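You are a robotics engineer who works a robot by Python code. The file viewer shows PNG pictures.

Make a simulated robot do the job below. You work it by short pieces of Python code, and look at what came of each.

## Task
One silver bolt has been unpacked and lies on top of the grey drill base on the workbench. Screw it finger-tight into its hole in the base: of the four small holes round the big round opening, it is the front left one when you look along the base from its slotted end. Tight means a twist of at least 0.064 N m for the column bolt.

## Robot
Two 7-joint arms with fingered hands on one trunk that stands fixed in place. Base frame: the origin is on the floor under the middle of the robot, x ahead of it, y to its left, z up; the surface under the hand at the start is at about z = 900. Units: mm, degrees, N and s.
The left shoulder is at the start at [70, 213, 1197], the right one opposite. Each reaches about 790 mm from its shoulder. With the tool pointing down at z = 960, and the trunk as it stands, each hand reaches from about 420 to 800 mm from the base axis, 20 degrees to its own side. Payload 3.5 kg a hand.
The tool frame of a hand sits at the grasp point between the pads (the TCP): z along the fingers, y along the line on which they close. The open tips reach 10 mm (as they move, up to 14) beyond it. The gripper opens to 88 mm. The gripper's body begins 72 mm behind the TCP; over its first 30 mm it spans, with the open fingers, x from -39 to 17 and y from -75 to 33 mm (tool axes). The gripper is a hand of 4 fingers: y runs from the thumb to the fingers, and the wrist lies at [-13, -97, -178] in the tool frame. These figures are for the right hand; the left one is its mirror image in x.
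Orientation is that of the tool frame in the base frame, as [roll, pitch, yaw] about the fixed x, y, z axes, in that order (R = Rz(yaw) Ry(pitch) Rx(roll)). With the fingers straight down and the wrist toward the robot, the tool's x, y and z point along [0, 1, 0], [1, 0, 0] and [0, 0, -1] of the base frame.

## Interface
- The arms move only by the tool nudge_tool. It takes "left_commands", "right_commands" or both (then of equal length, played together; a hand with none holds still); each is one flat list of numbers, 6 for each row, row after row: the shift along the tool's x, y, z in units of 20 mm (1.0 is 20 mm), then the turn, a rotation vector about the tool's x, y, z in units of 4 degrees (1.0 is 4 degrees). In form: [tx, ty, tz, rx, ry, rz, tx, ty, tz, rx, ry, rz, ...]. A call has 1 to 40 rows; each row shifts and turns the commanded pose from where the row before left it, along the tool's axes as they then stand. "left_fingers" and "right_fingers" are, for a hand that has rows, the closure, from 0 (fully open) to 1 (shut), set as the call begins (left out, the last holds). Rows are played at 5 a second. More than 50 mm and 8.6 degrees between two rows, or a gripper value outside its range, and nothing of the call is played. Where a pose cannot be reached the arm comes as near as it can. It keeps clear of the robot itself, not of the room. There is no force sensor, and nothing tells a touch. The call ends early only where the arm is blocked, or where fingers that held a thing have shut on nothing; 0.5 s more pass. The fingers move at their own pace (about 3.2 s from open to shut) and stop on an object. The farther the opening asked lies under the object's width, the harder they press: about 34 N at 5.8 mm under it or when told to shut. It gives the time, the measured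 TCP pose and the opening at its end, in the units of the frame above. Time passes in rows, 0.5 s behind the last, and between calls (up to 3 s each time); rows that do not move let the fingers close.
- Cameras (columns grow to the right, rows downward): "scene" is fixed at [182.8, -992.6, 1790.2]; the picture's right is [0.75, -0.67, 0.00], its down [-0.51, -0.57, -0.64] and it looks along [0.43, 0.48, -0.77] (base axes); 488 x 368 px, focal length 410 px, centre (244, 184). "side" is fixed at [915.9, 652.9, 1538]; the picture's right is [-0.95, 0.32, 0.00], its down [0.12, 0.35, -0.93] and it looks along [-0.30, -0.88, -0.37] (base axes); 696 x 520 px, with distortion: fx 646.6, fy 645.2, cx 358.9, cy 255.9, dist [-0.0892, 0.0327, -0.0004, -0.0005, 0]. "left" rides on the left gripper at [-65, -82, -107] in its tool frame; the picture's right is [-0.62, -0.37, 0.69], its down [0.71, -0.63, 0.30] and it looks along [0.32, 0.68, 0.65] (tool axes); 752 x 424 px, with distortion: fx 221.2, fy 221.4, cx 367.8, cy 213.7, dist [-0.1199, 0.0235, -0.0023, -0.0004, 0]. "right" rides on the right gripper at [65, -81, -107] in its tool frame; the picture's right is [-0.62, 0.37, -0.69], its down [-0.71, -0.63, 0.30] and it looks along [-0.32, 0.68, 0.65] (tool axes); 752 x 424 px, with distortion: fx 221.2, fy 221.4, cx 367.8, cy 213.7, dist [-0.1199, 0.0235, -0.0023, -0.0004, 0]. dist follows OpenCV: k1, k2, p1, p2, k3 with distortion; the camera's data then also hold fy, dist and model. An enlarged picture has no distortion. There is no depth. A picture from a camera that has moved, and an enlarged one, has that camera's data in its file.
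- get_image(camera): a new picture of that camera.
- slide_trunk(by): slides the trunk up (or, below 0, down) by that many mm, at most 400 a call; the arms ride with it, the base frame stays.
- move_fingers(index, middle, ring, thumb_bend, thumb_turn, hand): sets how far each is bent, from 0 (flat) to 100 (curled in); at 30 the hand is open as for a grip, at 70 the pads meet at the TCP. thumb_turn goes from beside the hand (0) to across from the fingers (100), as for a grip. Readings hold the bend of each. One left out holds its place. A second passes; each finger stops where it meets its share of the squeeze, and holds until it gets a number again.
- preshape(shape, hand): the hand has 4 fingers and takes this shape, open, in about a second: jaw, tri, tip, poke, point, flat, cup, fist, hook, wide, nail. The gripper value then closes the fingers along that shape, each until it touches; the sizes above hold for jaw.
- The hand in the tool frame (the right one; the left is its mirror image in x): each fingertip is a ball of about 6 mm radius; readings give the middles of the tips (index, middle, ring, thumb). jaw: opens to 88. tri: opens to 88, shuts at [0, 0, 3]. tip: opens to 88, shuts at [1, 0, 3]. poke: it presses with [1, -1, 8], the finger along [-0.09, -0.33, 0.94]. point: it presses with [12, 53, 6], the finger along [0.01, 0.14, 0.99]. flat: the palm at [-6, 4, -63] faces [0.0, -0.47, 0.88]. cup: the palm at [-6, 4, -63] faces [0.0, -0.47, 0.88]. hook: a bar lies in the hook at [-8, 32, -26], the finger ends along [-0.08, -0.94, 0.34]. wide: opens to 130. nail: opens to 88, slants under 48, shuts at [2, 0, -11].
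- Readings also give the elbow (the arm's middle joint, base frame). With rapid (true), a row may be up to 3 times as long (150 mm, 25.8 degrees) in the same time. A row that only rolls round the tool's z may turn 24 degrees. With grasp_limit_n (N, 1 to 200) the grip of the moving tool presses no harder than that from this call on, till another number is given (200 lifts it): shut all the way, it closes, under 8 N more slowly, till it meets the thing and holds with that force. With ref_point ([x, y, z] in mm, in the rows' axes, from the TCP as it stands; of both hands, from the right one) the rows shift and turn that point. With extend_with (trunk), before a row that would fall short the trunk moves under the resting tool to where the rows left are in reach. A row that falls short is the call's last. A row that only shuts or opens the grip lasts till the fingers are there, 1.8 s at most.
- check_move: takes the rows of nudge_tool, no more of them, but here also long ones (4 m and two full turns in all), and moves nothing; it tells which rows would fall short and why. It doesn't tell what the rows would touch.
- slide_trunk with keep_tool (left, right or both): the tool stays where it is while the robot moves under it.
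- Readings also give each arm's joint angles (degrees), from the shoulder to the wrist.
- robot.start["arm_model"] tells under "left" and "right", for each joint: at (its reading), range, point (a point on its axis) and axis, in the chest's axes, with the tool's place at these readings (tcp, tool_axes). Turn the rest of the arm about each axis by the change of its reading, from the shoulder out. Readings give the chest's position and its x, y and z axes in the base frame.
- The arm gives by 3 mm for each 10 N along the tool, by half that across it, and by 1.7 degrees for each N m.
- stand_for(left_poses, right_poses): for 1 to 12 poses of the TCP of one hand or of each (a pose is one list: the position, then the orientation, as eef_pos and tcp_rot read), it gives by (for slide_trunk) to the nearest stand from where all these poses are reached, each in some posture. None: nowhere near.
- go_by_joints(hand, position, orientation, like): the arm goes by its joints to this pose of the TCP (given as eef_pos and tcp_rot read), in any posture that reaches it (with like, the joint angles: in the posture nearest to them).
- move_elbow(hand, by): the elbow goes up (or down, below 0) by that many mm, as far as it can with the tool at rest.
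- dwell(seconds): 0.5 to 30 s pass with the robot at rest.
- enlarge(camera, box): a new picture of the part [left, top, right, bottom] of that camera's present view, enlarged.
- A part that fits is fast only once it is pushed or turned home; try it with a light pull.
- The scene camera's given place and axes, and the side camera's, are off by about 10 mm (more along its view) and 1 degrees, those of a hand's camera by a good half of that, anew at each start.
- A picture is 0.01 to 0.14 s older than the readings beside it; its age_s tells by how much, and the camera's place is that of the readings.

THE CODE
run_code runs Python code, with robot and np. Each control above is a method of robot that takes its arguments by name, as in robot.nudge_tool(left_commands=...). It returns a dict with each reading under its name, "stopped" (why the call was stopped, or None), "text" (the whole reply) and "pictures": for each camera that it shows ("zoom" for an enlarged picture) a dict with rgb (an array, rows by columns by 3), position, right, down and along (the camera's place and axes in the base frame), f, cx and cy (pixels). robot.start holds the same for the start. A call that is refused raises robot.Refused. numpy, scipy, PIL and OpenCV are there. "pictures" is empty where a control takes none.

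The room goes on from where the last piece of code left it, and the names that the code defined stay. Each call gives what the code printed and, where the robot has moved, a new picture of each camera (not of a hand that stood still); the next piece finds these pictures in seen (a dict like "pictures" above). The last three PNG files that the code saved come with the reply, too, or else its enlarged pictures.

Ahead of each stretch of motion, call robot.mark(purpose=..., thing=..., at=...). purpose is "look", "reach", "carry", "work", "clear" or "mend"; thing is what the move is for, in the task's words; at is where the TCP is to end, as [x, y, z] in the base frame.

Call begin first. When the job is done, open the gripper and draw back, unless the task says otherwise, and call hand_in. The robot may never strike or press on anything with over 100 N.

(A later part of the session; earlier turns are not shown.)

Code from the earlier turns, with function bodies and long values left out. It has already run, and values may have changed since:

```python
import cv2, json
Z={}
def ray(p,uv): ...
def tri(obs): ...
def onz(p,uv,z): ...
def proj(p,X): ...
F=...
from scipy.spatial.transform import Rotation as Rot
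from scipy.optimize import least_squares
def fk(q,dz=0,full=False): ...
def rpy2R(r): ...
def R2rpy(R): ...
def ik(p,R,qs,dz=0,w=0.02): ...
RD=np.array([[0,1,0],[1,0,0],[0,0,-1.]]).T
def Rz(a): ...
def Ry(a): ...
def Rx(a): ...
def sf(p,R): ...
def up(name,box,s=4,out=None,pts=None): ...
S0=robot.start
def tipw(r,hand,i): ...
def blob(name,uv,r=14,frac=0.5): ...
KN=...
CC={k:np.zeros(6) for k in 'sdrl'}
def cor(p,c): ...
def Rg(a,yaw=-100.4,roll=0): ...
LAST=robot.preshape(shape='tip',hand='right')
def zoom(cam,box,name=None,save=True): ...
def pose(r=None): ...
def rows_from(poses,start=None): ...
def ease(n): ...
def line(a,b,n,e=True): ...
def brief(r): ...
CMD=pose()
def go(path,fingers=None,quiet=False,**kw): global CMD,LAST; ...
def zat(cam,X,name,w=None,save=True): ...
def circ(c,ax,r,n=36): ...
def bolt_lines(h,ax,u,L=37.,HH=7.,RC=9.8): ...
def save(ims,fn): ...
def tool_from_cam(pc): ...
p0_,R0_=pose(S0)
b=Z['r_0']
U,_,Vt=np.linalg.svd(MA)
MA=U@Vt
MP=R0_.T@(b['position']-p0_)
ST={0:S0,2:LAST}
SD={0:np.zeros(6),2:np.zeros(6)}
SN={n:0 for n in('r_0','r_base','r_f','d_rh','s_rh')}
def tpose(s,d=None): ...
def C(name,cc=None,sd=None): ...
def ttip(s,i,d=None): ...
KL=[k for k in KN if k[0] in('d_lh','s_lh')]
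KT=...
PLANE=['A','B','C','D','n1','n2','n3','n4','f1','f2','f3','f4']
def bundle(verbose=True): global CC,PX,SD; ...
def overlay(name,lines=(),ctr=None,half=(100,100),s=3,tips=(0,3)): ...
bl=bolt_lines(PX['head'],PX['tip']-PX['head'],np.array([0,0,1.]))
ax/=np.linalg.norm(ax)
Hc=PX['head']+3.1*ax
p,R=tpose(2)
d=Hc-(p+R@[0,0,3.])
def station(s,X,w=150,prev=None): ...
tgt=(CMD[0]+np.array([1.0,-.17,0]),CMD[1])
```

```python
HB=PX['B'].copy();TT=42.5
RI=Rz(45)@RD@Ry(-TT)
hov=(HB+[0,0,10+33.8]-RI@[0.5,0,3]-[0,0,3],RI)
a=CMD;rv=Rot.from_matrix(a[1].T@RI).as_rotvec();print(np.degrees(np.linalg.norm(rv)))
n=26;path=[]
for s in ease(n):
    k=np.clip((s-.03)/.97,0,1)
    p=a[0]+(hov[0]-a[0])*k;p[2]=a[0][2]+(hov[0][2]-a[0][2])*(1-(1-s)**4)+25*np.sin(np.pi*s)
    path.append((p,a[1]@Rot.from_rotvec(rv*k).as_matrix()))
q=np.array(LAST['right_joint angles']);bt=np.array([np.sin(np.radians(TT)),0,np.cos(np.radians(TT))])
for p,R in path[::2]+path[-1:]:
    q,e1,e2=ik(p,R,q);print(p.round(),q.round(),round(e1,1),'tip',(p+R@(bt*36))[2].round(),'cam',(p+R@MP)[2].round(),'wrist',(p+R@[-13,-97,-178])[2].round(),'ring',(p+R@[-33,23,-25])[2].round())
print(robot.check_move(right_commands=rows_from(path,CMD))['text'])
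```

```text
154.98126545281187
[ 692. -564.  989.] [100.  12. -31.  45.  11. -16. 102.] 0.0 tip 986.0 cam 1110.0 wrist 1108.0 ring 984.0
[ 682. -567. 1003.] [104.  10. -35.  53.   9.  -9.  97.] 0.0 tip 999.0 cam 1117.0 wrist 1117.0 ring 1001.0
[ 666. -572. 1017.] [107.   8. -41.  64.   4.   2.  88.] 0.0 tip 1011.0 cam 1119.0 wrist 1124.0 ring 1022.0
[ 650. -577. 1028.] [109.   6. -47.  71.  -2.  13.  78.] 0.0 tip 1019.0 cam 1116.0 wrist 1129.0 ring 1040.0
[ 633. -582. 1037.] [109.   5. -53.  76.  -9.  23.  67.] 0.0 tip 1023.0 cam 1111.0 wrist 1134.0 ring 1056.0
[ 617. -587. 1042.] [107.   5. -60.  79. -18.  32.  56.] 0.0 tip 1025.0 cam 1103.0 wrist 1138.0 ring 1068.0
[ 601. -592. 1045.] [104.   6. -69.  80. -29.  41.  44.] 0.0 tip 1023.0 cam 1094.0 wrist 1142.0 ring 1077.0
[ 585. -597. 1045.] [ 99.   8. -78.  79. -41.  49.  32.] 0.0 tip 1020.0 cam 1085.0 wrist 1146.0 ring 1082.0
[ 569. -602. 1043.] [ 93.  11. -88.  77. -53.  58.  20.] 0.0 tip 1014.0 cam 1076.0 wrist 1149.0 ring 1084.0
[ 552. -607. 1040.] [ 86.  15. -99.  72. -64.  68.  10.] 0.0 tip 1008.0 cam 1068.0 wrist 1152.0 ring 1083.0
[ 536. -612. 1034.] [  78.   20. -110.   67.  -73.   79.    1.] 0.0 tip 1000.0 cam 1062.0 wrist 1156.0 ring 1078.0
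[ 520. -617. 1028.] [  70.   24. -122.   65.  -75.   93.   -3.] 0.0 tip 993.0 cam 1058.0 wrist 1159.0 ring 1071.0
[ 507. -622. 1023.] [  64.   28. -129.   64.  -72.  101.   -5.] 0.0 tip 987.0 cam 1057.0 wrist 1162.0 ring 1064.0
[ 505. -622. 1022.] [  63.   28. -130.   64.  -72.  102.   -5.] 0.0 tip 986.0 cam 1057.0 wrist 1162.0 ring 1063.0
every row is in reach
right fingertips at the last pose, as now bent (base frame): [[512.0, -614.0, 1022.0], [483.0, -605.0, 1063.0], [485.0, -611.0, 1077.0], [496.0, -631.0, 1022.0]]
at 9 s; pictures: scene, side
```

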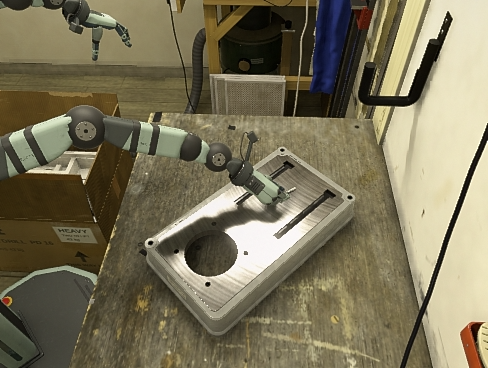

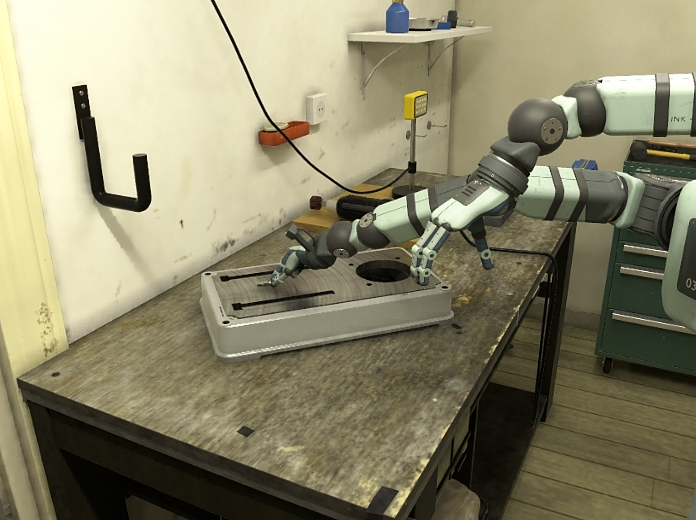

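```python
RI=Rz(38)@RD@Ry(-TT)
hov=(HB+[0,0,10+33.8]-RI@[0.5,0,3]-[0,0,2],RI)
a=CMD;rv=Rot.from_matrix(a[1].T@RI).as_rotvec()
n=24;path=[]
for s in ease(n):
    k=np.clip((s-.03)/.97,0,1)
    p=a[0]+(hov[0]-a[0])*k;p[2]=a[0][2]+(hov[0][2]-a[0][2])*(1-(1-s)**4)+18*np.sin(np.pi*s)
    path.append((p,a[1]@Rot.from_rotvec(rv*k).as_matrix()))
t=robot.check_move(right_commands=rows_from(path,CMD))['text'];print(t)
if t.startswith('every'):
    robot.mark(purpose='carry',thing='silver bolt',at=[float(x) for x in hov[0]])
    r=go(path);print(r['text'])
    station(5,HB+[0,0,22],220)
    for n in('s_5','d_5','r_5'): save([Z[n]['rgb'].astype(np.uint8)],n+'.png')
```

```text
every row is in reach
right fingertips at the last pose, as now bent (base frame): [[513.0, -615.0, 1023.0], [485.0, -602.0, 1065.0], [487.0, -609.0, 1079.0], [495.0, -629.0, 1023.0]]
t 10.8 stopped stopped in row 7 (right hand): the held thing left the tool; the commanded pose is now the measured one pos [654.1, -573.5, 1024.2] rot [159.3, -31.0, 23.2] w 0.0
  tips [[3.1, 2.5, 3.9], [-7.7, -2.8, -40.9], [-20.7, -6.0, -46.7], [0.0, -5.3, 3.4]] bend [70.0, 94.0, 95.0, 70.0, 100.0] q [109.1, 5.3, -46.0, 70.2, -0.6, 8.2, 82.7] chest [4.8, -2.0, 1196.4]
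  err [149.38  48.6    1.09] [ 72.99 -44.37 -85.19]
time: 10.8
left_eef_pos: [560.5, -33.7, 1212.6]
left_tcp_rot: [-179.8, -0.1, 90.1]
left_gripper_width: 87.7
left_shape: jaw
left_bend: [30.0, 30.0, 30.0, 30.0, 97.0]
left_fingertips: [[-4.9, 49.2, 1.2], [9.7, 49.8, 3.0], [22.3, 49.8, 0.3], [0.6, -50.2, 1.1]]
left_joint angles: [151.9, -12.9, 39.3, 74.0, 39.2, -37.2, 3.1]
left_elbow: [222.5, 131.8, 1436.1]
right_eef_pos: [654.1, -573.5, 1024.2]
right_tcp_rot: [159.3, -31.0, 23.2]
right_gripper_width: 0.0
right_shape: tip
right_bend: [70.0, 94.0, 95.0, 70.0, 100.0]
right_fingertips: [[3.1, 2.5, 3.9], [-7.7, -2.8, -40.9], [-20.7, -6.0, -46.7], [0.0, -5.3, 3.4]]
right_joint angles: [109.1, 5.3, -46.0, 70.2, -0.6, 8.2, 82.7]
right_elbow: [351.2, -263.2, 1276.5]
right joints allow a turn about the tool's z of: [60.0, -110.0]
trunk travel left (down, up): [-760.0, 80.0]
chest position: [4.8, -2.0, 1196.4]
chest axes: [[1.0, 0.0, -0.0037], [0.0, 1.0, 0.0016], [0.0037, -0.0016, 1.0]]
stopped in row 7 (right hand): the held thing left the tool; the commanded pose is now the measured one
at 11 s; pictures: scene, right, side, s_5.png, d_5.png, r_5.png
```

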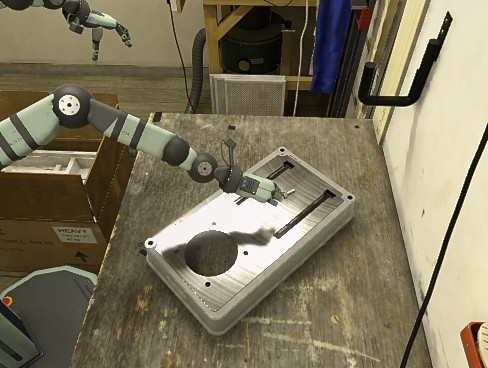

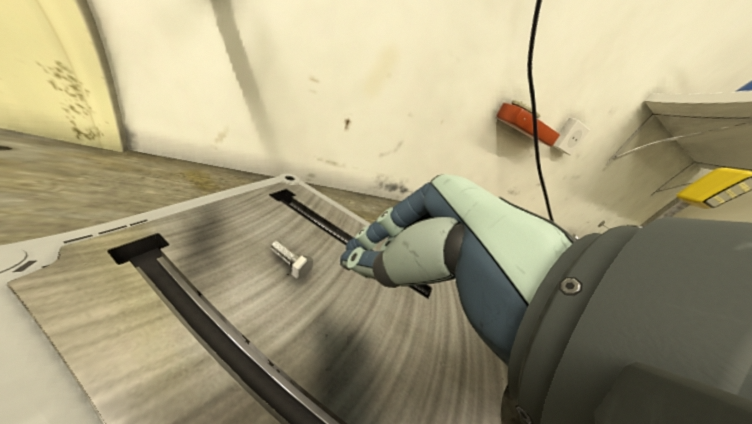

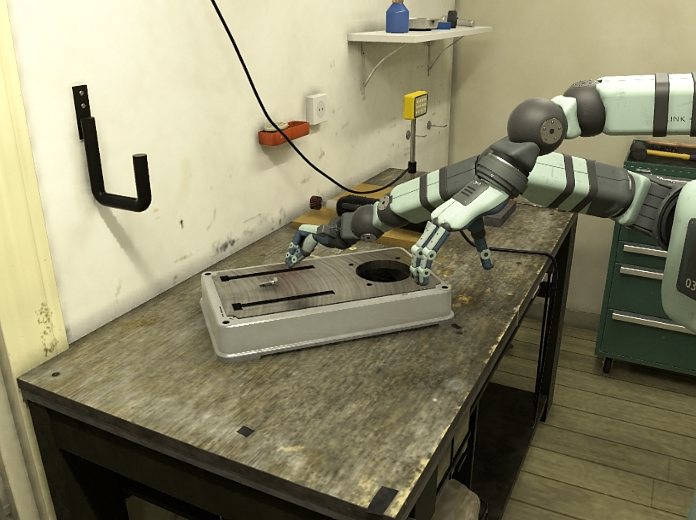

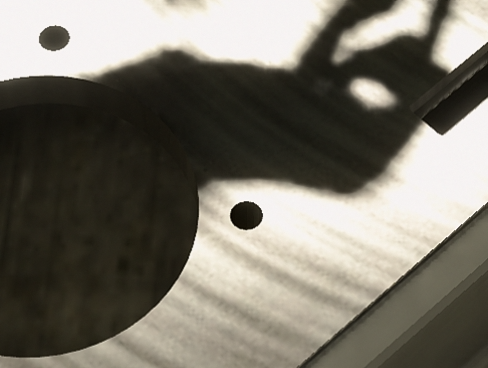

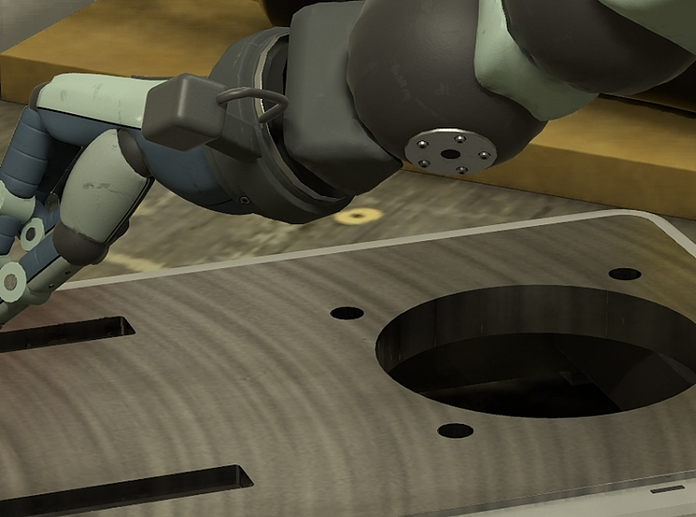

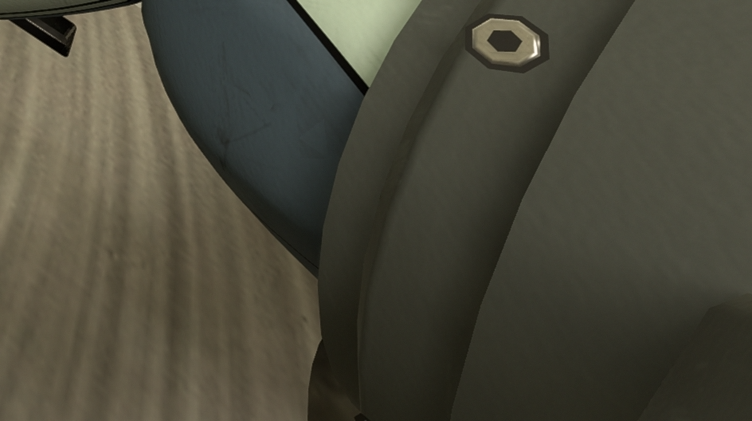

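```python
CMD=pose()
station(6,Hc+ax*10,150)
save([overlay(n,bl,ctr=Hc+[12,0,0],half=h,s=s) for n,h,s in(('s_6',(70,70),4),('d_6',(70,70),4),('r_6',(170,140),2))],'o.png')
save([overlay(n,[],ctr=Hc+[6,0,3],half=h,s=s,tips=()) for n,h,s in(('s_4',(70,70),4),('d_4',(80,70),4),('r_4',(150,140),2))],'o2.png')
save([Z['r_4']['rgb'].astype(np.uint8),Z['r_3']['rgb'].astype(np.uint8)],'o3.png')
```

```text
at 11 s; pictures: o.png, o2.png, o3.png
```

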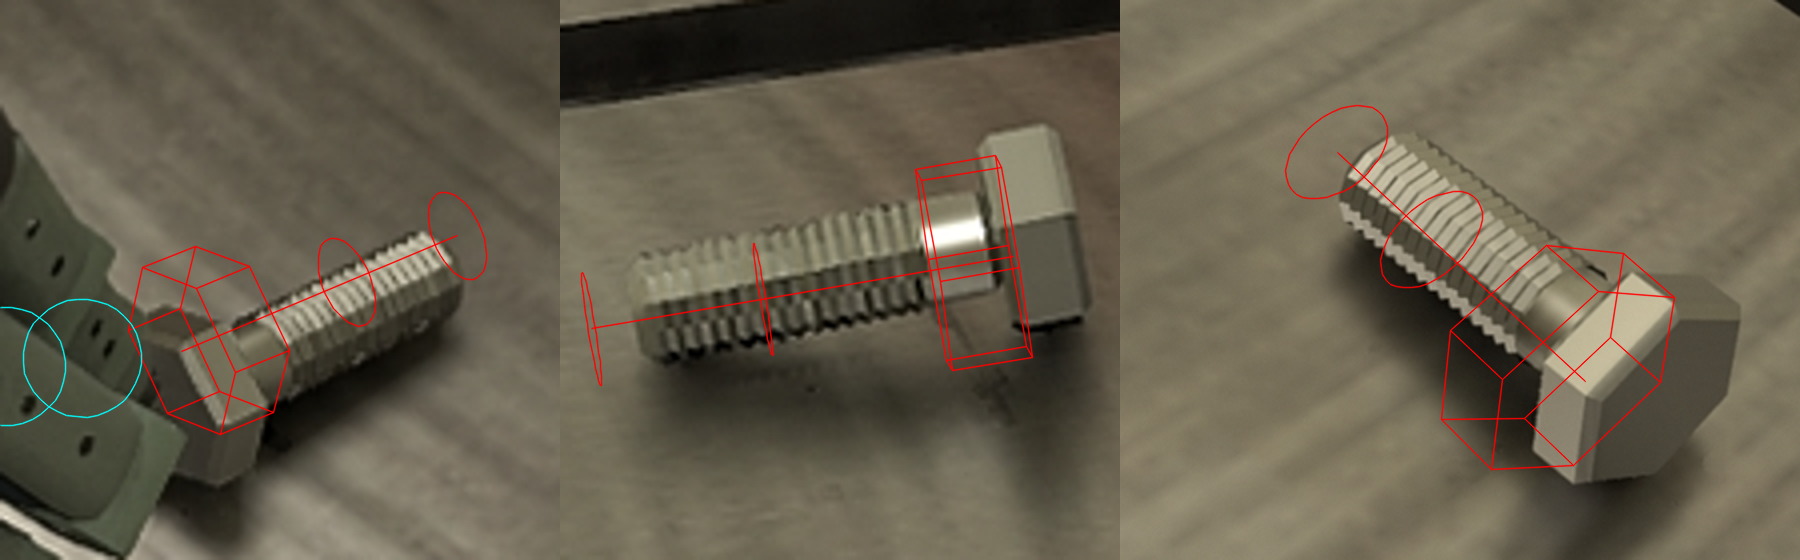

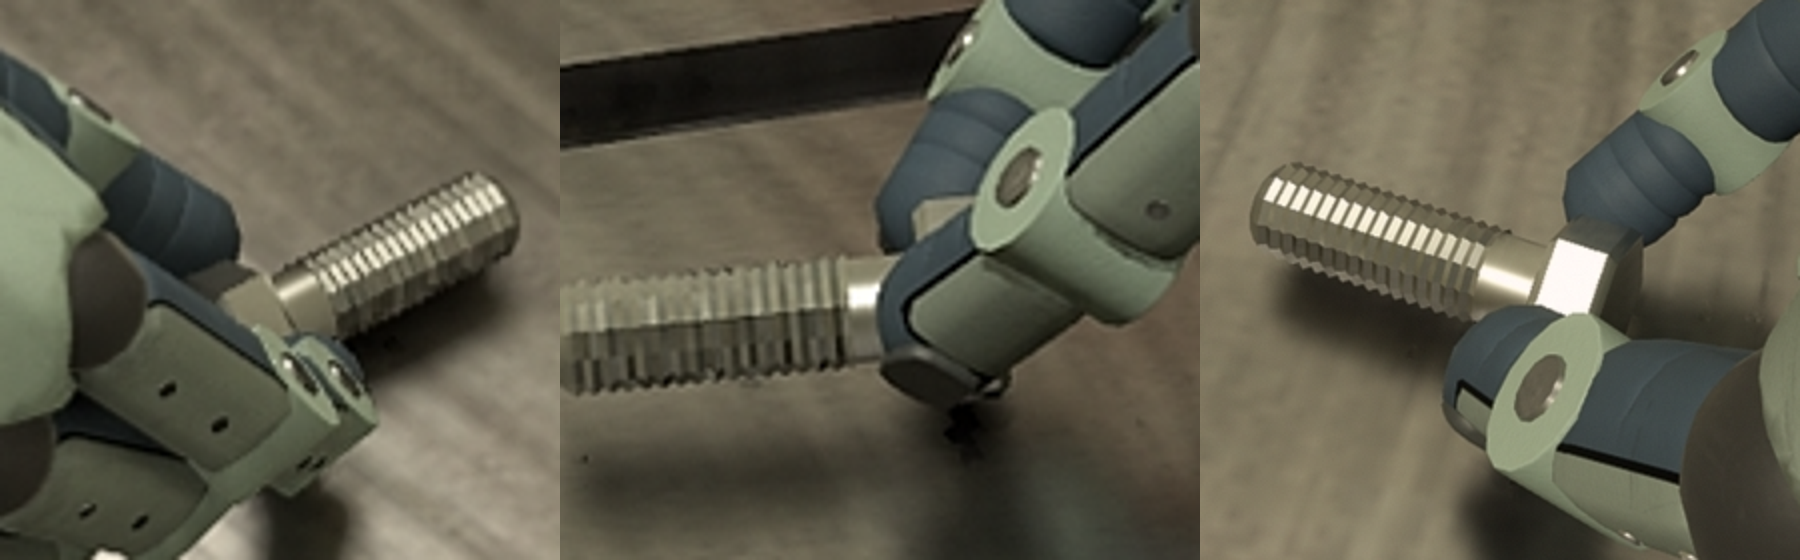

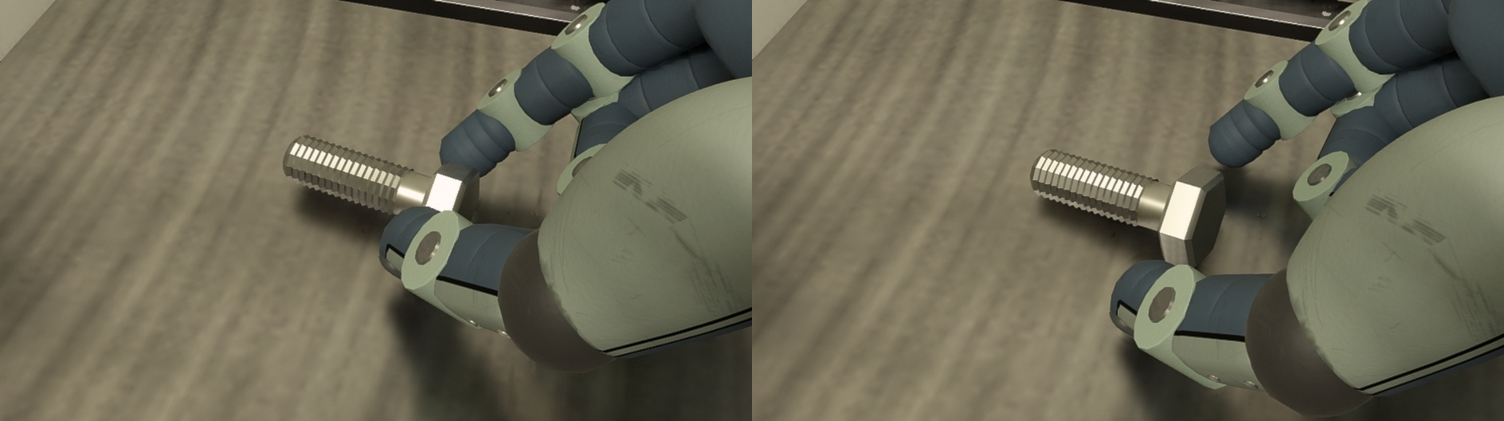

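```python
from scipy.ndimage import map_coordinates
def unov(name,ctr,half,s,xy,off=0):
    u,v=proj(C(name),ctr).round().astype(int)
    return ((xy[0]-off)/s-.5+u-half[0],xy[1]/s-.5+v-half[1])
c=Hc+[12,0,0]
h6,e=tri([(C('d_6'),unov('d_6',c,(70,70),4,(1074,219),560)),(C('r_6'),unov('r_6',c,(170,140),2,(1665,397),1120))]);print(h6,e)
t6,e=tri([(C('d_6'),unov('d_6',c,(70,70),4,(637,312),560)),(C('s_6'),unov('s_6',c,(70,70),4,(440,272)))]);print(t6,e)
print(onz(C('d_6'),unov('d_6',c,(70,70),4,(1074,219),560),988.0),onz(C('d_6'),unov('d_6',c,(70,70),4,(637,312),560),983.65))
def strip(name,h,t,s=8):
    p=C(name);a=proj(p,h);b=proj(p,t);e=(a-b)/np.linalg.norm(a-b);n=np.array([-e[1],e[0]])
    U,V=np.meshgrid(np.arange(-60,12,1/s),np.arange(-35,35,1/s));P=a[:,None,None]+e[:,None,None]*U+n[:,None,None]*V
    return np.stack([map_coordinates(Z[name]['rgb'][...,k].astype(float),[P[1],P[0]],order=3) for k in range(3)],-1).clip(0,255).astype(np.uint8)
save([strip('d_2',PX['head'],PX['tip']),strip('d_6',h6,t6)],'o.png')
```

```text
[ 684.7  -563.85  989.4 ] [0.19 0.19]
[ 722.43 -569.65  983.5 ] [0.24 0.24]
[ 684.18 -567.29  988.  ] [ 722.66 -569.61  983.65]
at 11 s; pictures: o.png
```

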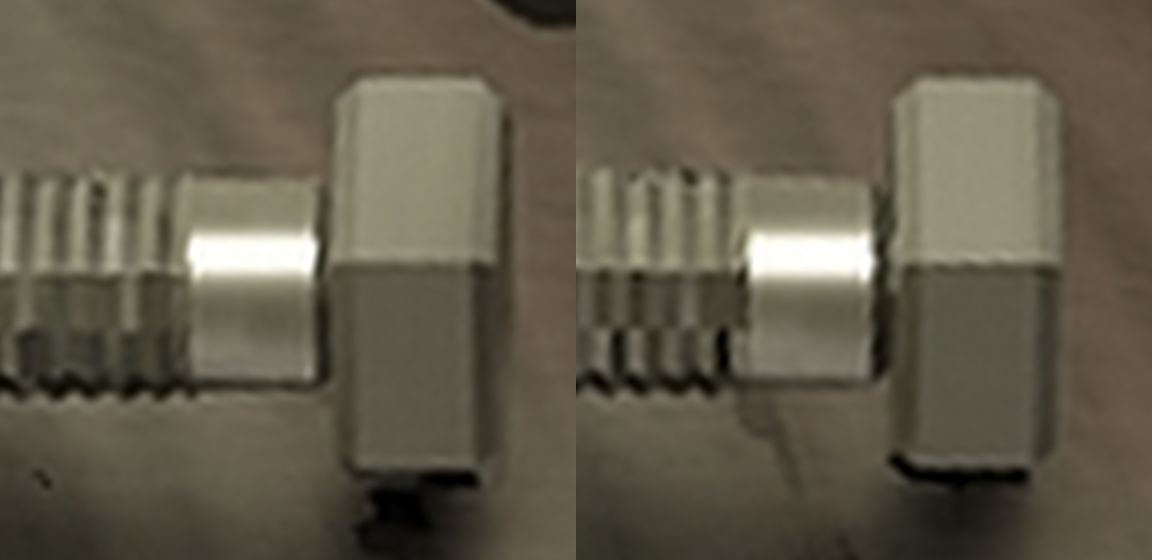

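```python
h6=np.array([684.6,-567.2,988.0]);t6=np.array([722.3,-569.7,983.65]);ax=(t6-h6)/np.linalg.norm(t6-h6)
bl=bolt_lines(h6,ax,np.array([0,0,1.]))
save([overlay(n,bl,ctr=h6+[15,0,0],half=h,s=s) for n,h,s in(('s_6',(70,70),4),('d_6',(70,70),4),('r_6',(170,140),2))],'o.png')
save([overlay('d_6',bl,ctr=h6+[-15,0,20],half=(140,110),s=4)],'o2.png')
print(tool_from_cam(Z['r_6'])[0],R2rpy(tool_from_cam(Z['r_6'])[1]),pose()[0],LAST['right_tcp_rot'])
```

```text
[ 653.53 -574.33 1022.13] [159.2  -31.02  23.29] [ 654.1 -573.5 1024.2] [159.3, -31.0, 23.2]
at 11 s; pictures: o.png, o2.png
```

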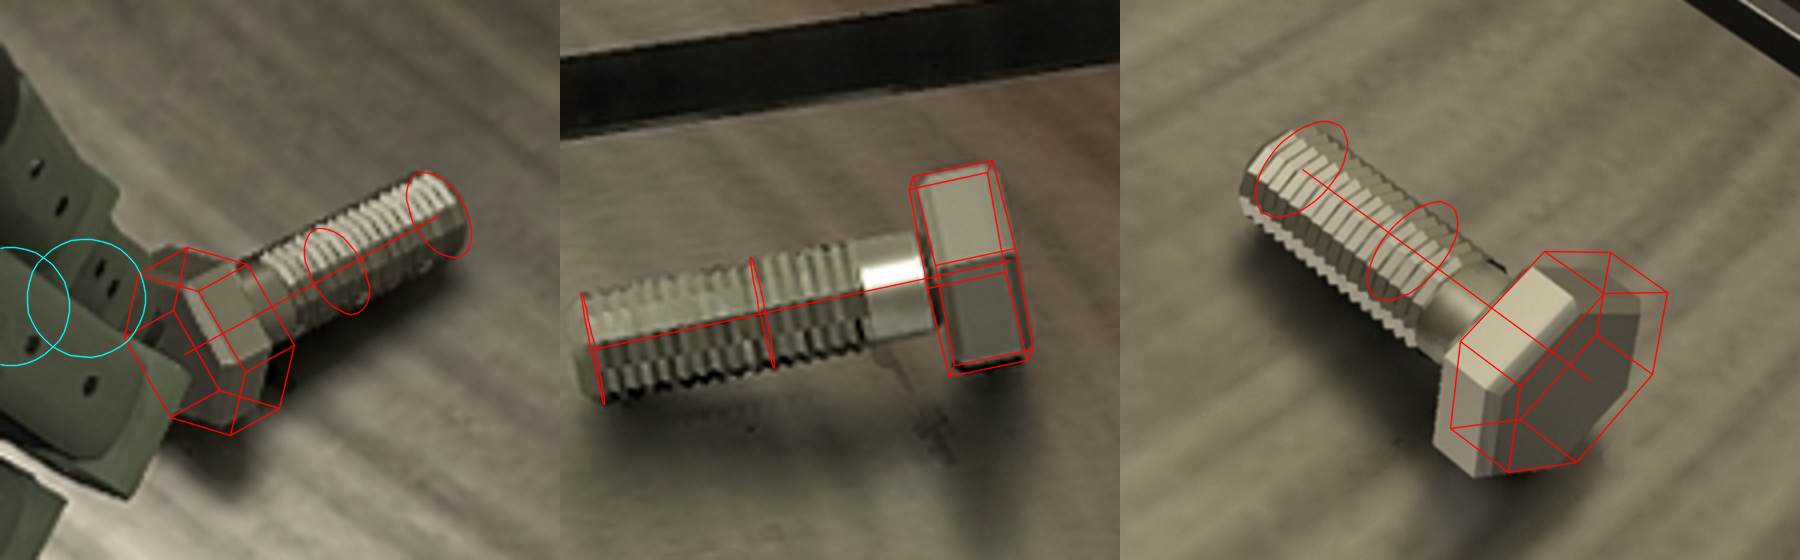

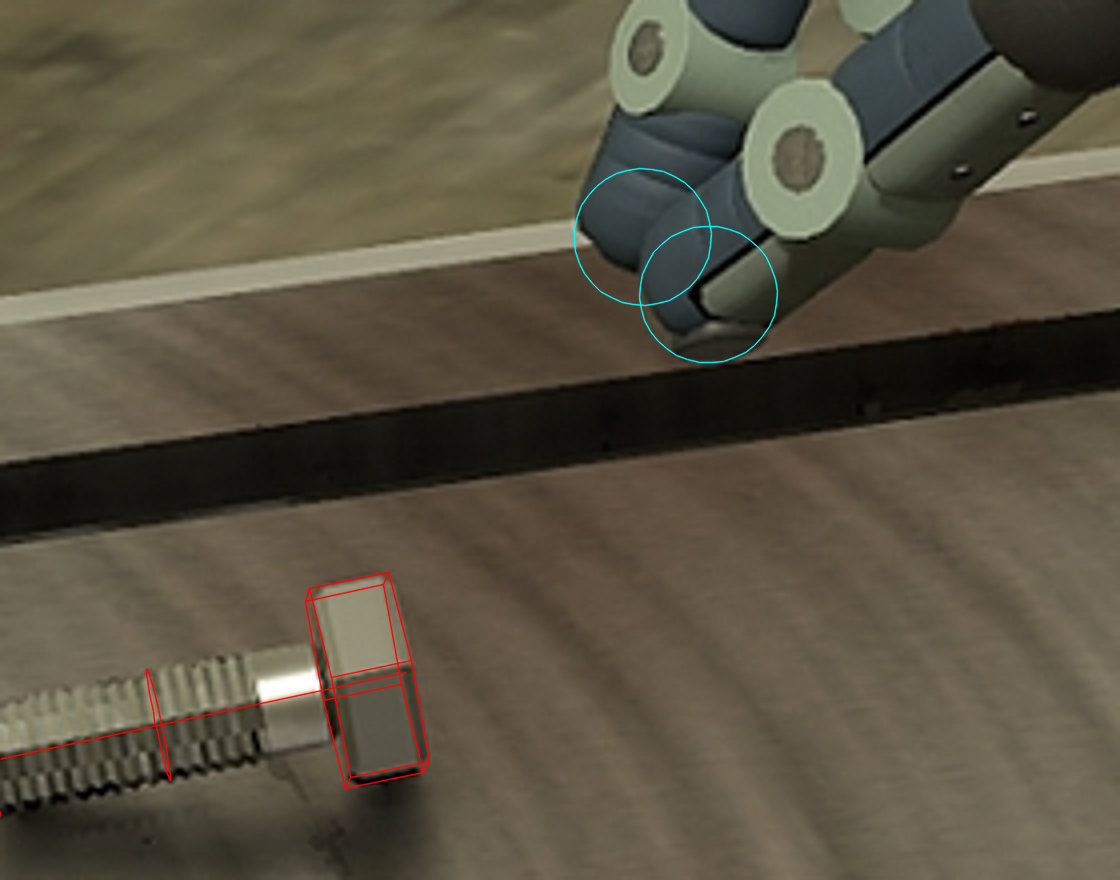

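```python
SD[6][:3]+=[-.7,-1.8,1.2]
Hc=h6+3.6*ax;yaw=np.degrees(np.arctan2(ax[1],ax[0]));axh=np.array([ax[0],ax[1],0]);axh/=np.linalg.norm(axh)
RG=Rot.from_rotvec(axh*np.radians(-8)).as_matrix()@Rg(44,yaw-90)
print(yaw,RG@[0,-15,0],RG@[-13,-97,-178])
off=tpose(6)[0]-CMD[0]
tgt=(Hc-RG@[0,0,2.8]-off+[0,0,2.5],RG)
path=line(CMD,tgt,9);ss=ease(9)
path=[(np.r_[p[:2],CMD[0][2]+(tgt[0][2]-CMD[0][2])*s**1.8],R) for (p,R),s in zip(path,ss)]
t=robot.check_move(right_commands=rows_from(path,CMD))['text'];print(t)
if t.startswith('every'):
    robot.mark(purpose='mend',thing='silver bolt',at=[float(x) for x in tgt[0]])
    go(path,0.69)
    station(7,Hc+ax*5,150,prev=2)
    save([overlay(n,bl,ctr=Hc+[3,0,0],half=h,s=s) for n,h,s in(('s_7',(70,80),4),('d_7',(70,80),4),('r_7',(170,160),2))],'o.png')
```

```text
-3.793900264873046 [ 0.98 14.82 -2.09] [-125.26  121.17  104.35]
every row is in reach
right fingertips at the last pose, as now bent (base frame): [[690.0, -571.0, 990.0], [652.0, -559.0, 1014.0], [638.0, -556.0, 1008.0], [687.0, -563.0, 988.0]]
t 13.0 stopped None pos [684.6, -567.5, 990.6] rot [169.2, -43.3, 3.6] w 28.0
  tips [[0.6, 19.9, 2.6], [-6.4, -2.9, -40.1], [-21.7, -5.4, -45.9], [1.1, -20.2, 2.7]] bend [57.0, 93.0, 95.0, 57.0, 100.0] q [102.2, 9.0, -35.5, 55.4, 10.6, -3.7, 98.4] chest [4.8, -2.0, 1196.4]
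  err [-1.33 -1.02 -0.22] [ 0.17  0.18 -0.09]
at 13 s; pictures: scene, right, side, o.png
```

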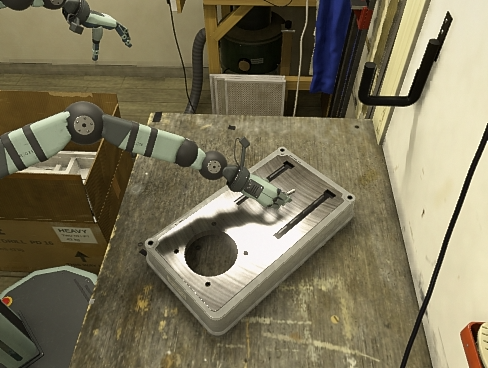

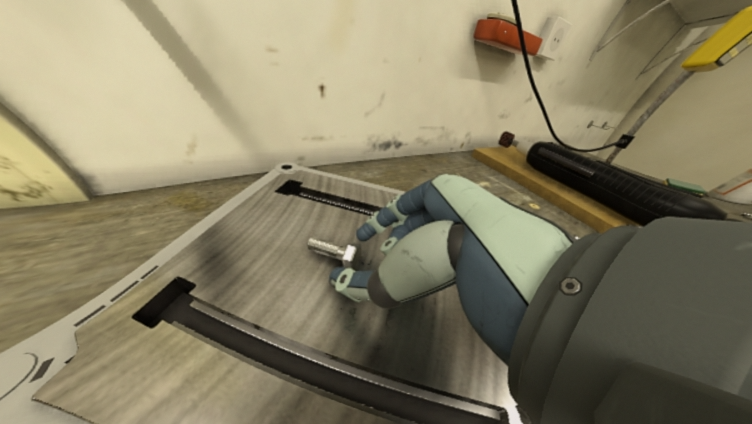

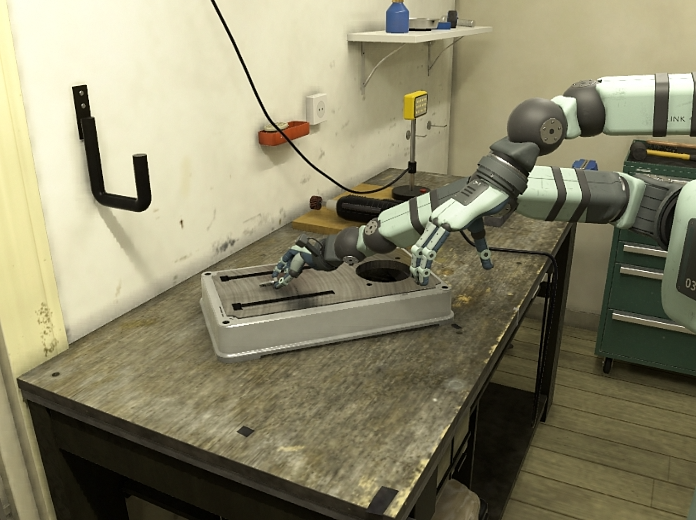

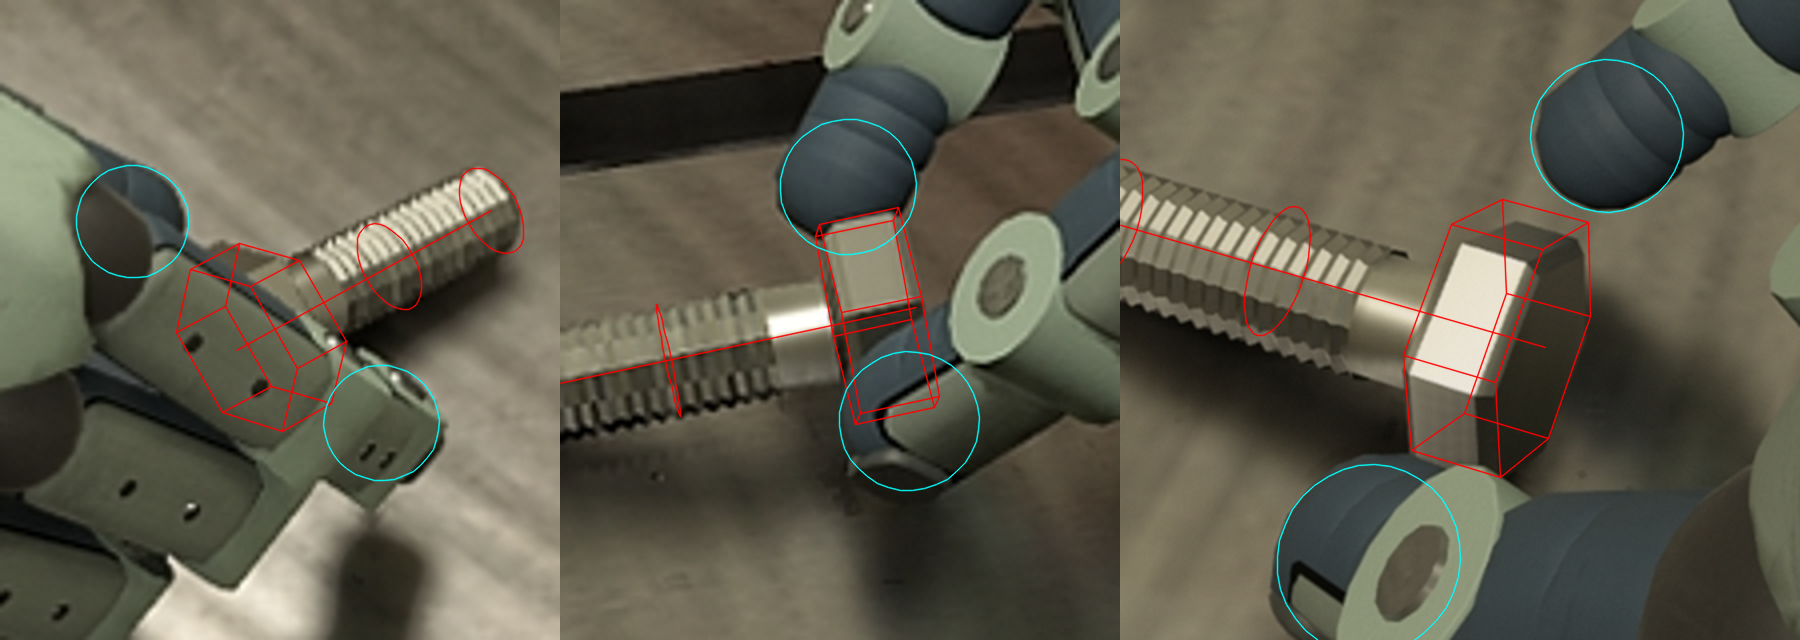

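```python
mid=(ttip(7,0)+ttip(7,3))/2+[0,-.7,-.2];d=Hc-mid;print(d)
d[2]-=0.3
tgt=(CMD[0]+d,CMD[1])
robot.mark(purpose='mend',thing='silver bolt',at=[float(x) for x in tgt[0]+[0,0,12]])
go([tgt],None,quiet=True)
go([tgt]*4+[(tgt[0]+[0,0,z],tgt[1]) for z in(4,12)],1.0,grasp_limit_n=5)
station(8,Hc+ax*8+[0,0,12],170,prev=2)
bl2=bolt_lines(h6+[0,0,12],ax,np.array([0,0,1.]))
save([overlay(n,bl2,ctr=Hc+[6,0,12],half=h,s=s) for n,h,s in(('s_8',(70,80),4),('d_8',(80,80),4),('r_8',(180,160),2))],'o.png')
```

```text
[ 0.11 -0.29 -1.54]
t 15.8 stopped None pos [685.0, -568.1, 1001.5] rot [169.1, -43.3, 3.9] w 16.8
  tips [[0.3, 12.8, 2.8], [-7.0, -3.3, -45.4], [-21.1, -4.9, -51.2], [0.9, -13.9, 1.9]] bend [63.0, 97.0, 99.0, 62.0, 100.0] q [103.8, 8.9, -35.7, 56.3, 10.2, -4.1, 97.6] chest [4.7, -1.9, 1196.4]
  err [-1.04 -1.32  0.52] [0.1  0.17 0.15]
at 16 s; pictures: scene, right, side, o.png
```

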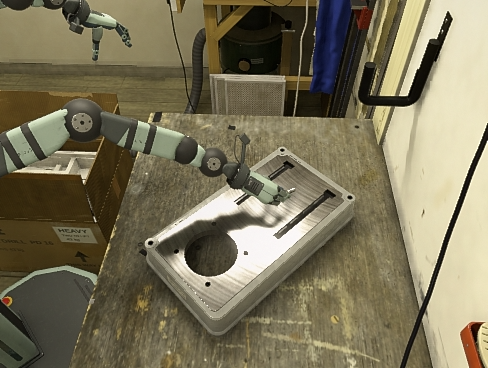

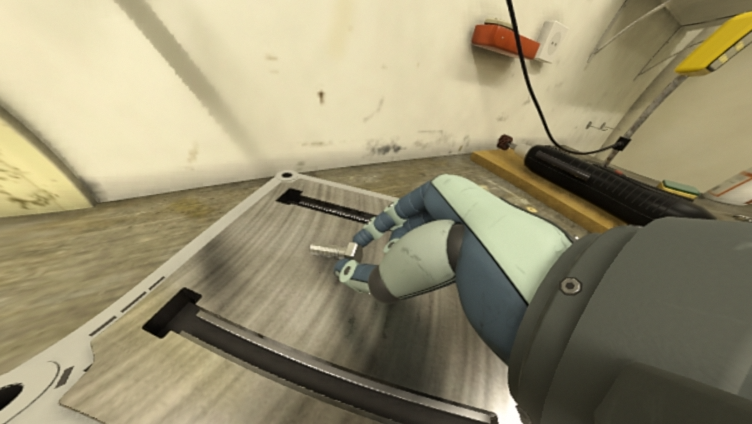

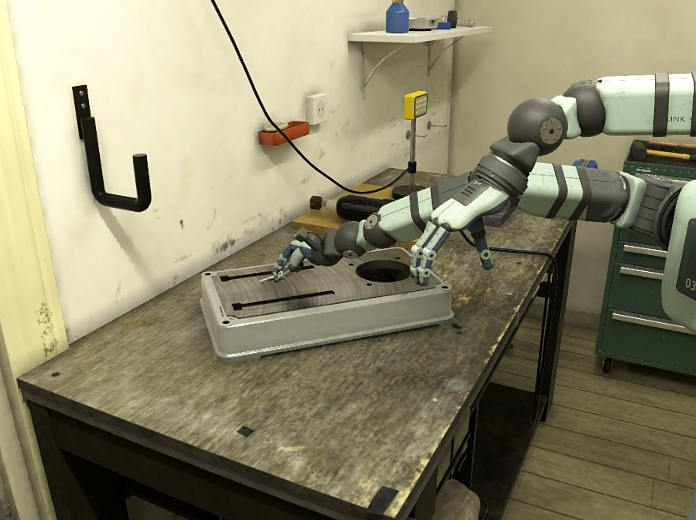

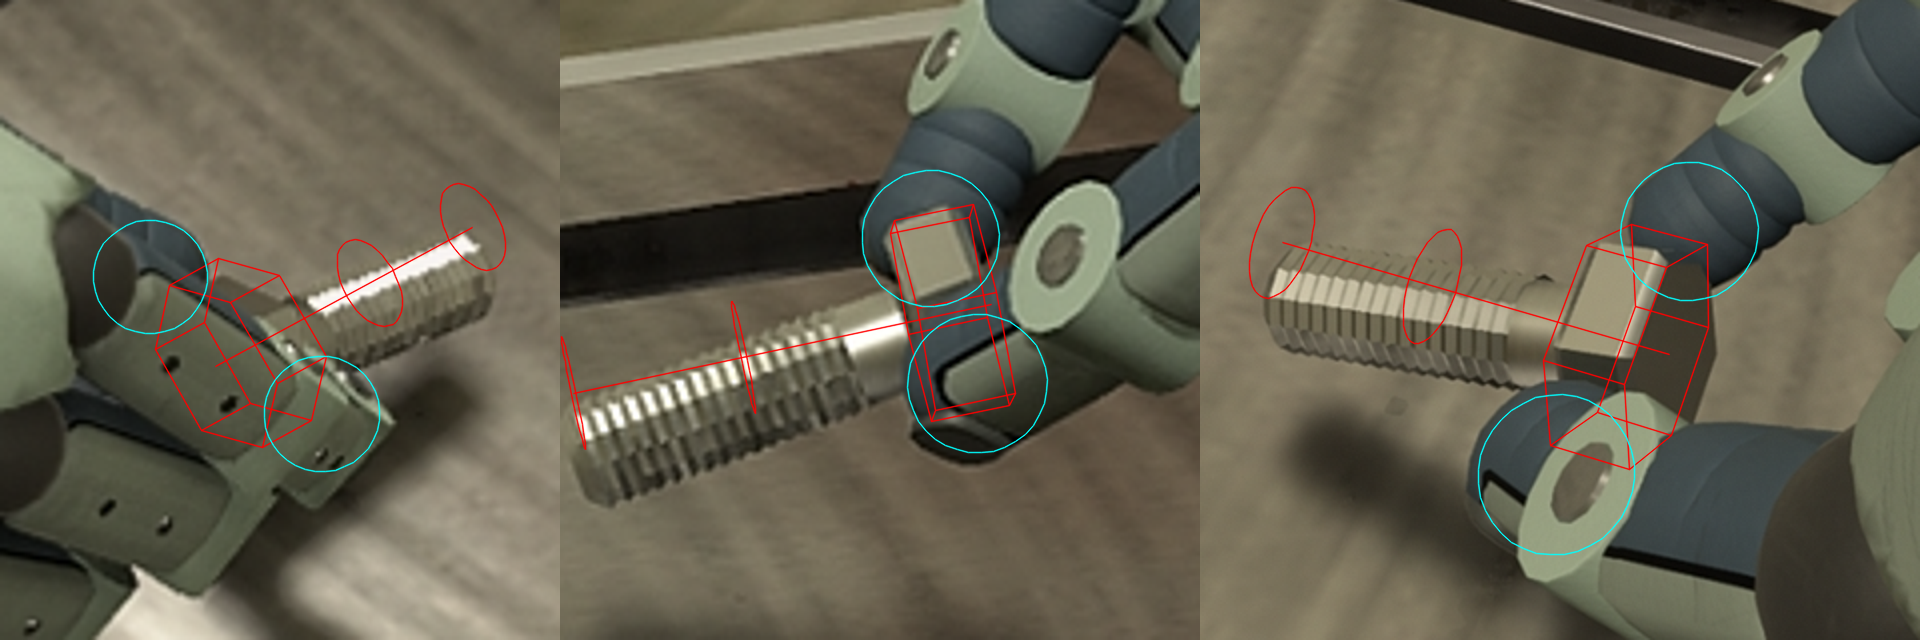

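```python
station(9,Hc+ax*8+[0,0,12],170,prev=2)
save([overlay(n,bl2,ctr=Hc+[6,0,12],half=h,s=s) for n,h,s in(('s_9',(70,80),4),('d_9',(80,80),4),('r_9',(180,160),2))],'o.png')
```

```text
at 16 s; pictures: o.png
```

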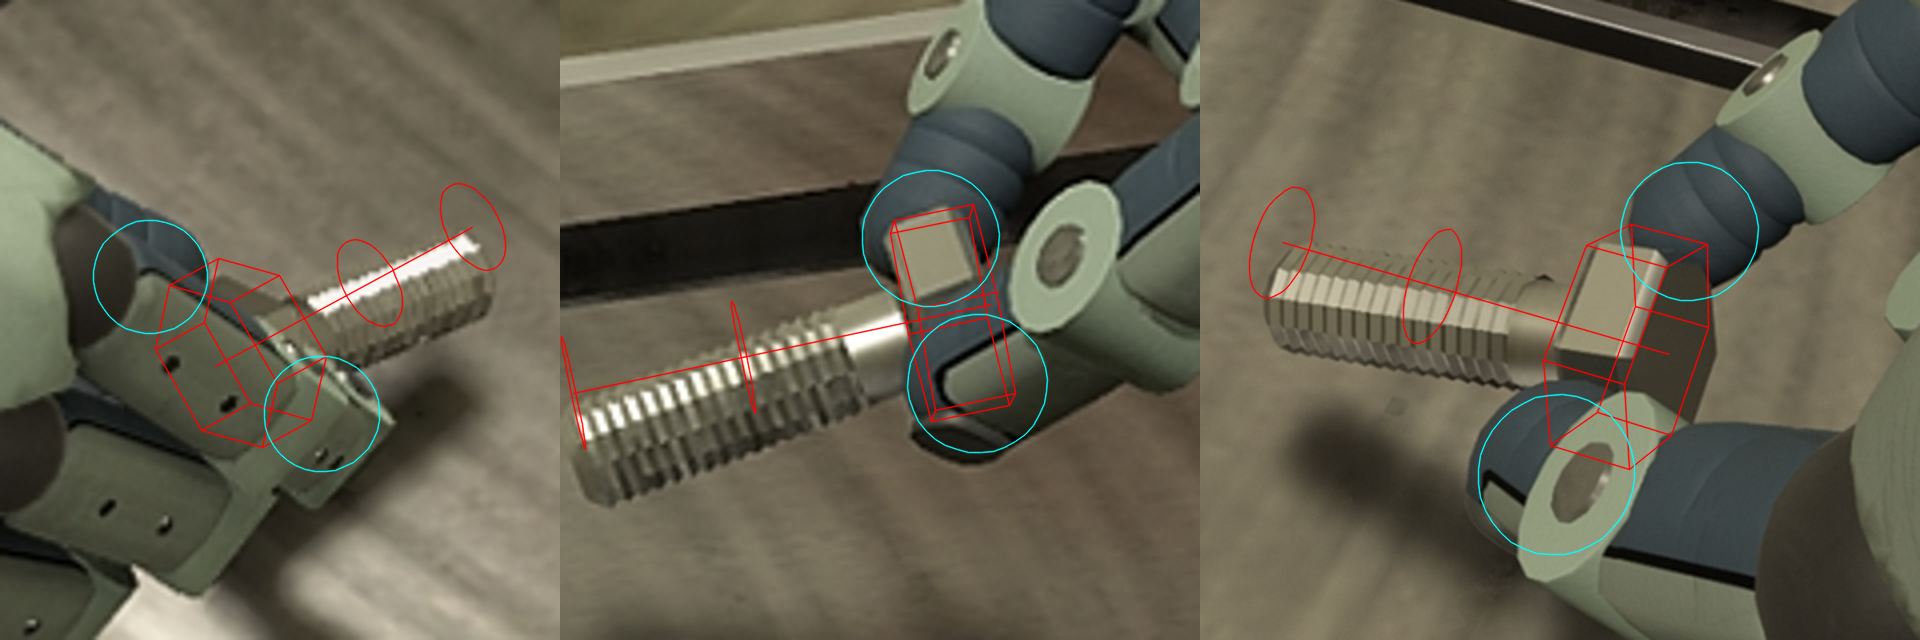

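```python
c=Hc+[6,0,12];LAY={'s':((70,80),4,0),'d':((80,80),4,560),'r':((180,160),2,1200)}
def pk(s,c,**kw):
    return tri([(C(f'{k}_{s}'),unov(f'{k}_{s}',c,LAY[k][0],LAY[k][1],xy,LAY[k][2])) for k,xy in kw.items()])
t8,e=pk(8,c,s=(470,272),d=(585,461),r=(1280,299));print(t8,e)
u8,e=pk(8,c,d=(915,334),r=(1580,340));print(u8,e)
p,R=tpose(8);b=(t8-u8)/np.linalg.norm(t8-u8);bt=R.T@b;print(b,bt,np.degrees(np.arctan2(bt[0],bt[2])),R.T@(u8-3.5*b-p),R.T@(t8-p))
TT=np.degrees(np.arctan2(bt[0],bt[2]))
RI=Rz(32)@RD@Ry(-TT)
hov=(HB+[0,0,10+34]-RI@[0.5,0,3],RI)
a=CMD;rv=Rot.from_matrix(a[1].T@RI).as_rotvec();path=[]
for s in ease(13)*.55:
    p=a[0]+(hov[0]-a[0])*s;p[2]=a[0][2]+(hov[0][2]-a[0][2])*(1-(1-s)**2)+4*np.sin(np.pi*s)
    path.append((p,a[1]@Rot.from_rotvec(rv*s).as_matrix()))
for p,R in path[::2]: print(p.round(),'tip',(p+R@(bt*37))[2].round(),'cam',(p+R@MP)[2].round(),'wrist',(p+R@[-13,-97,-178])[2].round(),(p+R@[-13,-50,-115])[2].round())
print(robot.check_move(right_commands=rows_from(path,CMD))['text'])
```

```text
Traceback (most recent call last):
  File "code25", line 5, in <module>
    t8,e=pk(8,c,s=(470,272),d=(585,461),r=(1280,299));print(t8,e)
         ~~^^^^^^^^^^^^^^^^^^^^^^^^^^^^^^^^^^^^^^^^^^
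TypeError: pk() got multiple values for argument 's'
at 16 s; pictures: none, as the robot has not moved
```

```python
def pk(st,c,**kw):
    return tri([(C(f'{k}_{st}'),unov(f'{k}_{st}',c,LAY[k][0],LAY[k][1],xy,LAY[k][2])) for k,xy in kw.items()])
t8,e=pk(8,c,s=(470,272),d=(585,461),r=(1280,299));print(t8,e)
u8,e=pk(8,c,d=(915,334),r=(1580,340));print(u8,e)
p,R=tpose(8);b=(t8-u8)/np.linalg.norm(t8-u8);bt=R.T@b;print(b,bt,np.degrees(np.arctan2(bt[0],bt[2])),R.T@(u8-3.5*b-p),R.T@(t8-p))
TT=np.degrees(np.arctan2(bt[0],bt[2]))
RI=Rz(32)@RD@Ry(-TT)
hov=(HB+[0,0,10+34]-RI@[0.5,0,3],RI)
a=CMD;rv=Rot.from_matrix(a[1].T@RI).as_rotvec();path=[]
for s in ease(13)*.55:
    p=a[0]+(hov[0]-a[0])*s;p[2]=a[0][2]+(hov[0][2]-a[0][2])*(1-(1-s)**2)+4*np.sin(np.pi*s)
    path.append((p,a[1]@Rot.from_rotvec(rv*s).as_matrix()))
for p,R in path[::2]: print(p.round(),'tip',(p+R@(bt*37))[2].round(),'cam',(p+R@MP)[2].round(),'wrist',(p+R@[-13,-97,-178])[2].round(),(p+R@[-13,-50,-115])[2].round())
print(robot.check_move(right_commands=rows_from(path,CMD))['text'])
```

```text
[ 721.17 -569.72  988.81] [0.45 0.64 0.66]
[ 691.9  -566.56  998.68] [0.36 0.36]
[ 0.94 -0.1  -0.32] [ 0.46 -0.    0.89] 27.42983213209337 [ 0.7  -1.04  2.94] [16.61 -1.17 33.6 ]
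[ 684. -567. 1002.] tip 990.0 cam 1110.0 wrist 1106.0 1068.0
[ 669. -572. 1007.] tip 992.0 cam 1106.0 wrist 1109.0 1073.0
[ 650. -578. 1012.] tip 994.0 cam 1102.0 wrist 1114.0 1080.0
[ 632. -584. 1017.] tip 996.0 cam 1097.0 wrist 1121.0 1088.0
[ 613. -589. 1021.] tip 996.0 cam 1093.0 wrist 1130.0 1096.0
[ 595. -595. 1024.] tip 995.0 cam 1089.0 wrist 1140.0 1104.0
[ 587. -597. 1025.] tip 995.0 cam 1088.0 wrist 1145.0 1107.0
every row is in reach
right fingertips at the last pose, as now bent (base frame): [[598.0, -603.0, 1027.0], [563.0, -598.0, 1063.0], [553.0, -609.0, 1068.0], [575.0, -593.0, 1016.0]]
at 16 s; pictures: scene, side
```

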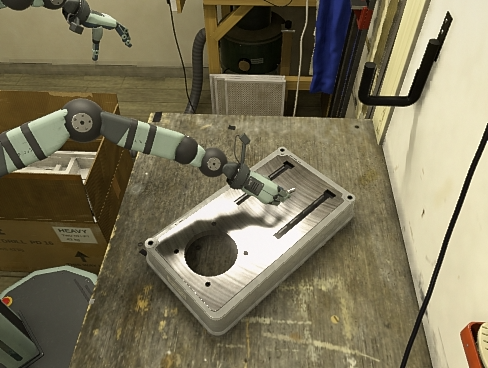

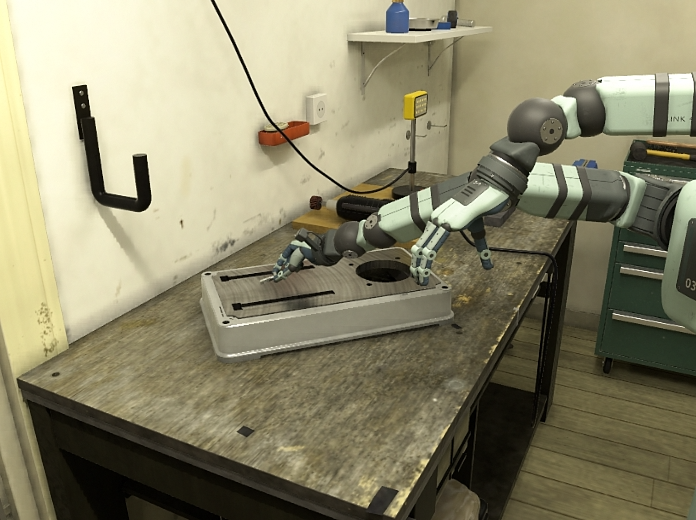

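```python
path=[]
for s in ease(13)*.55:
    p=a[0]+(hov[0]-a[0])*s;p[2]=a[0][2]+(hov[0][2]-a[0][2])*(1-(1-s)**4)+3*np.sin(np.pi*s)
    path.append((p,a[1]@Rot.from_rotvec(rv*s).as_matrix()))
robot.mark(purpose='carry',thing='silver bolt',at=[float(x) for x in hov[0]])
go(path)
def show(st,c,lines,fn='o.png',tips=(0,3)):
    save([overlay(f'{k}_{st}',lines,ctr=c,half=LAY[k][0],s=LAY[k][1],tips=tips) for k in 'sdr'],fn)
hc_t=np.array([.7,-1.04,2.94])
def held(st):
    p,R=tpose(st);return bolt_lines(p+R@(hc_t-3.5*bt),R@bt,R@np.cross(bt,[0,1,0]),L=37.5)
if LAST['stopped']: CMD=pose()
p,R=pose();c=p+R@(bt*16)
station(10,c,200,prev=2);show(10,c,held(10))
```

```text
t 18.8 stopped None pos [584.9, -598.9, 1027.5] rot [155.1, -0.7, 68.7] w 16.8
  tips [[0.3, 12.8, 2.8], [-7.0, -3.3, -45.4], [-21.1, -4.9, -51.2], [0.9, -13.9, 1.9]] bend [63.0, 97.0, 99.0, 62.0, 100.0] q [102.7, 12.7, -75.1, 73.2, -48.1, 39.3, 31.7] chest [4.5, -2.5, 1196.8]
  err [-1.7  -1.41 -0.1 ] [0.09 0.16 0.18]
at 19 s; pictures: scene, right, side, o.png
```

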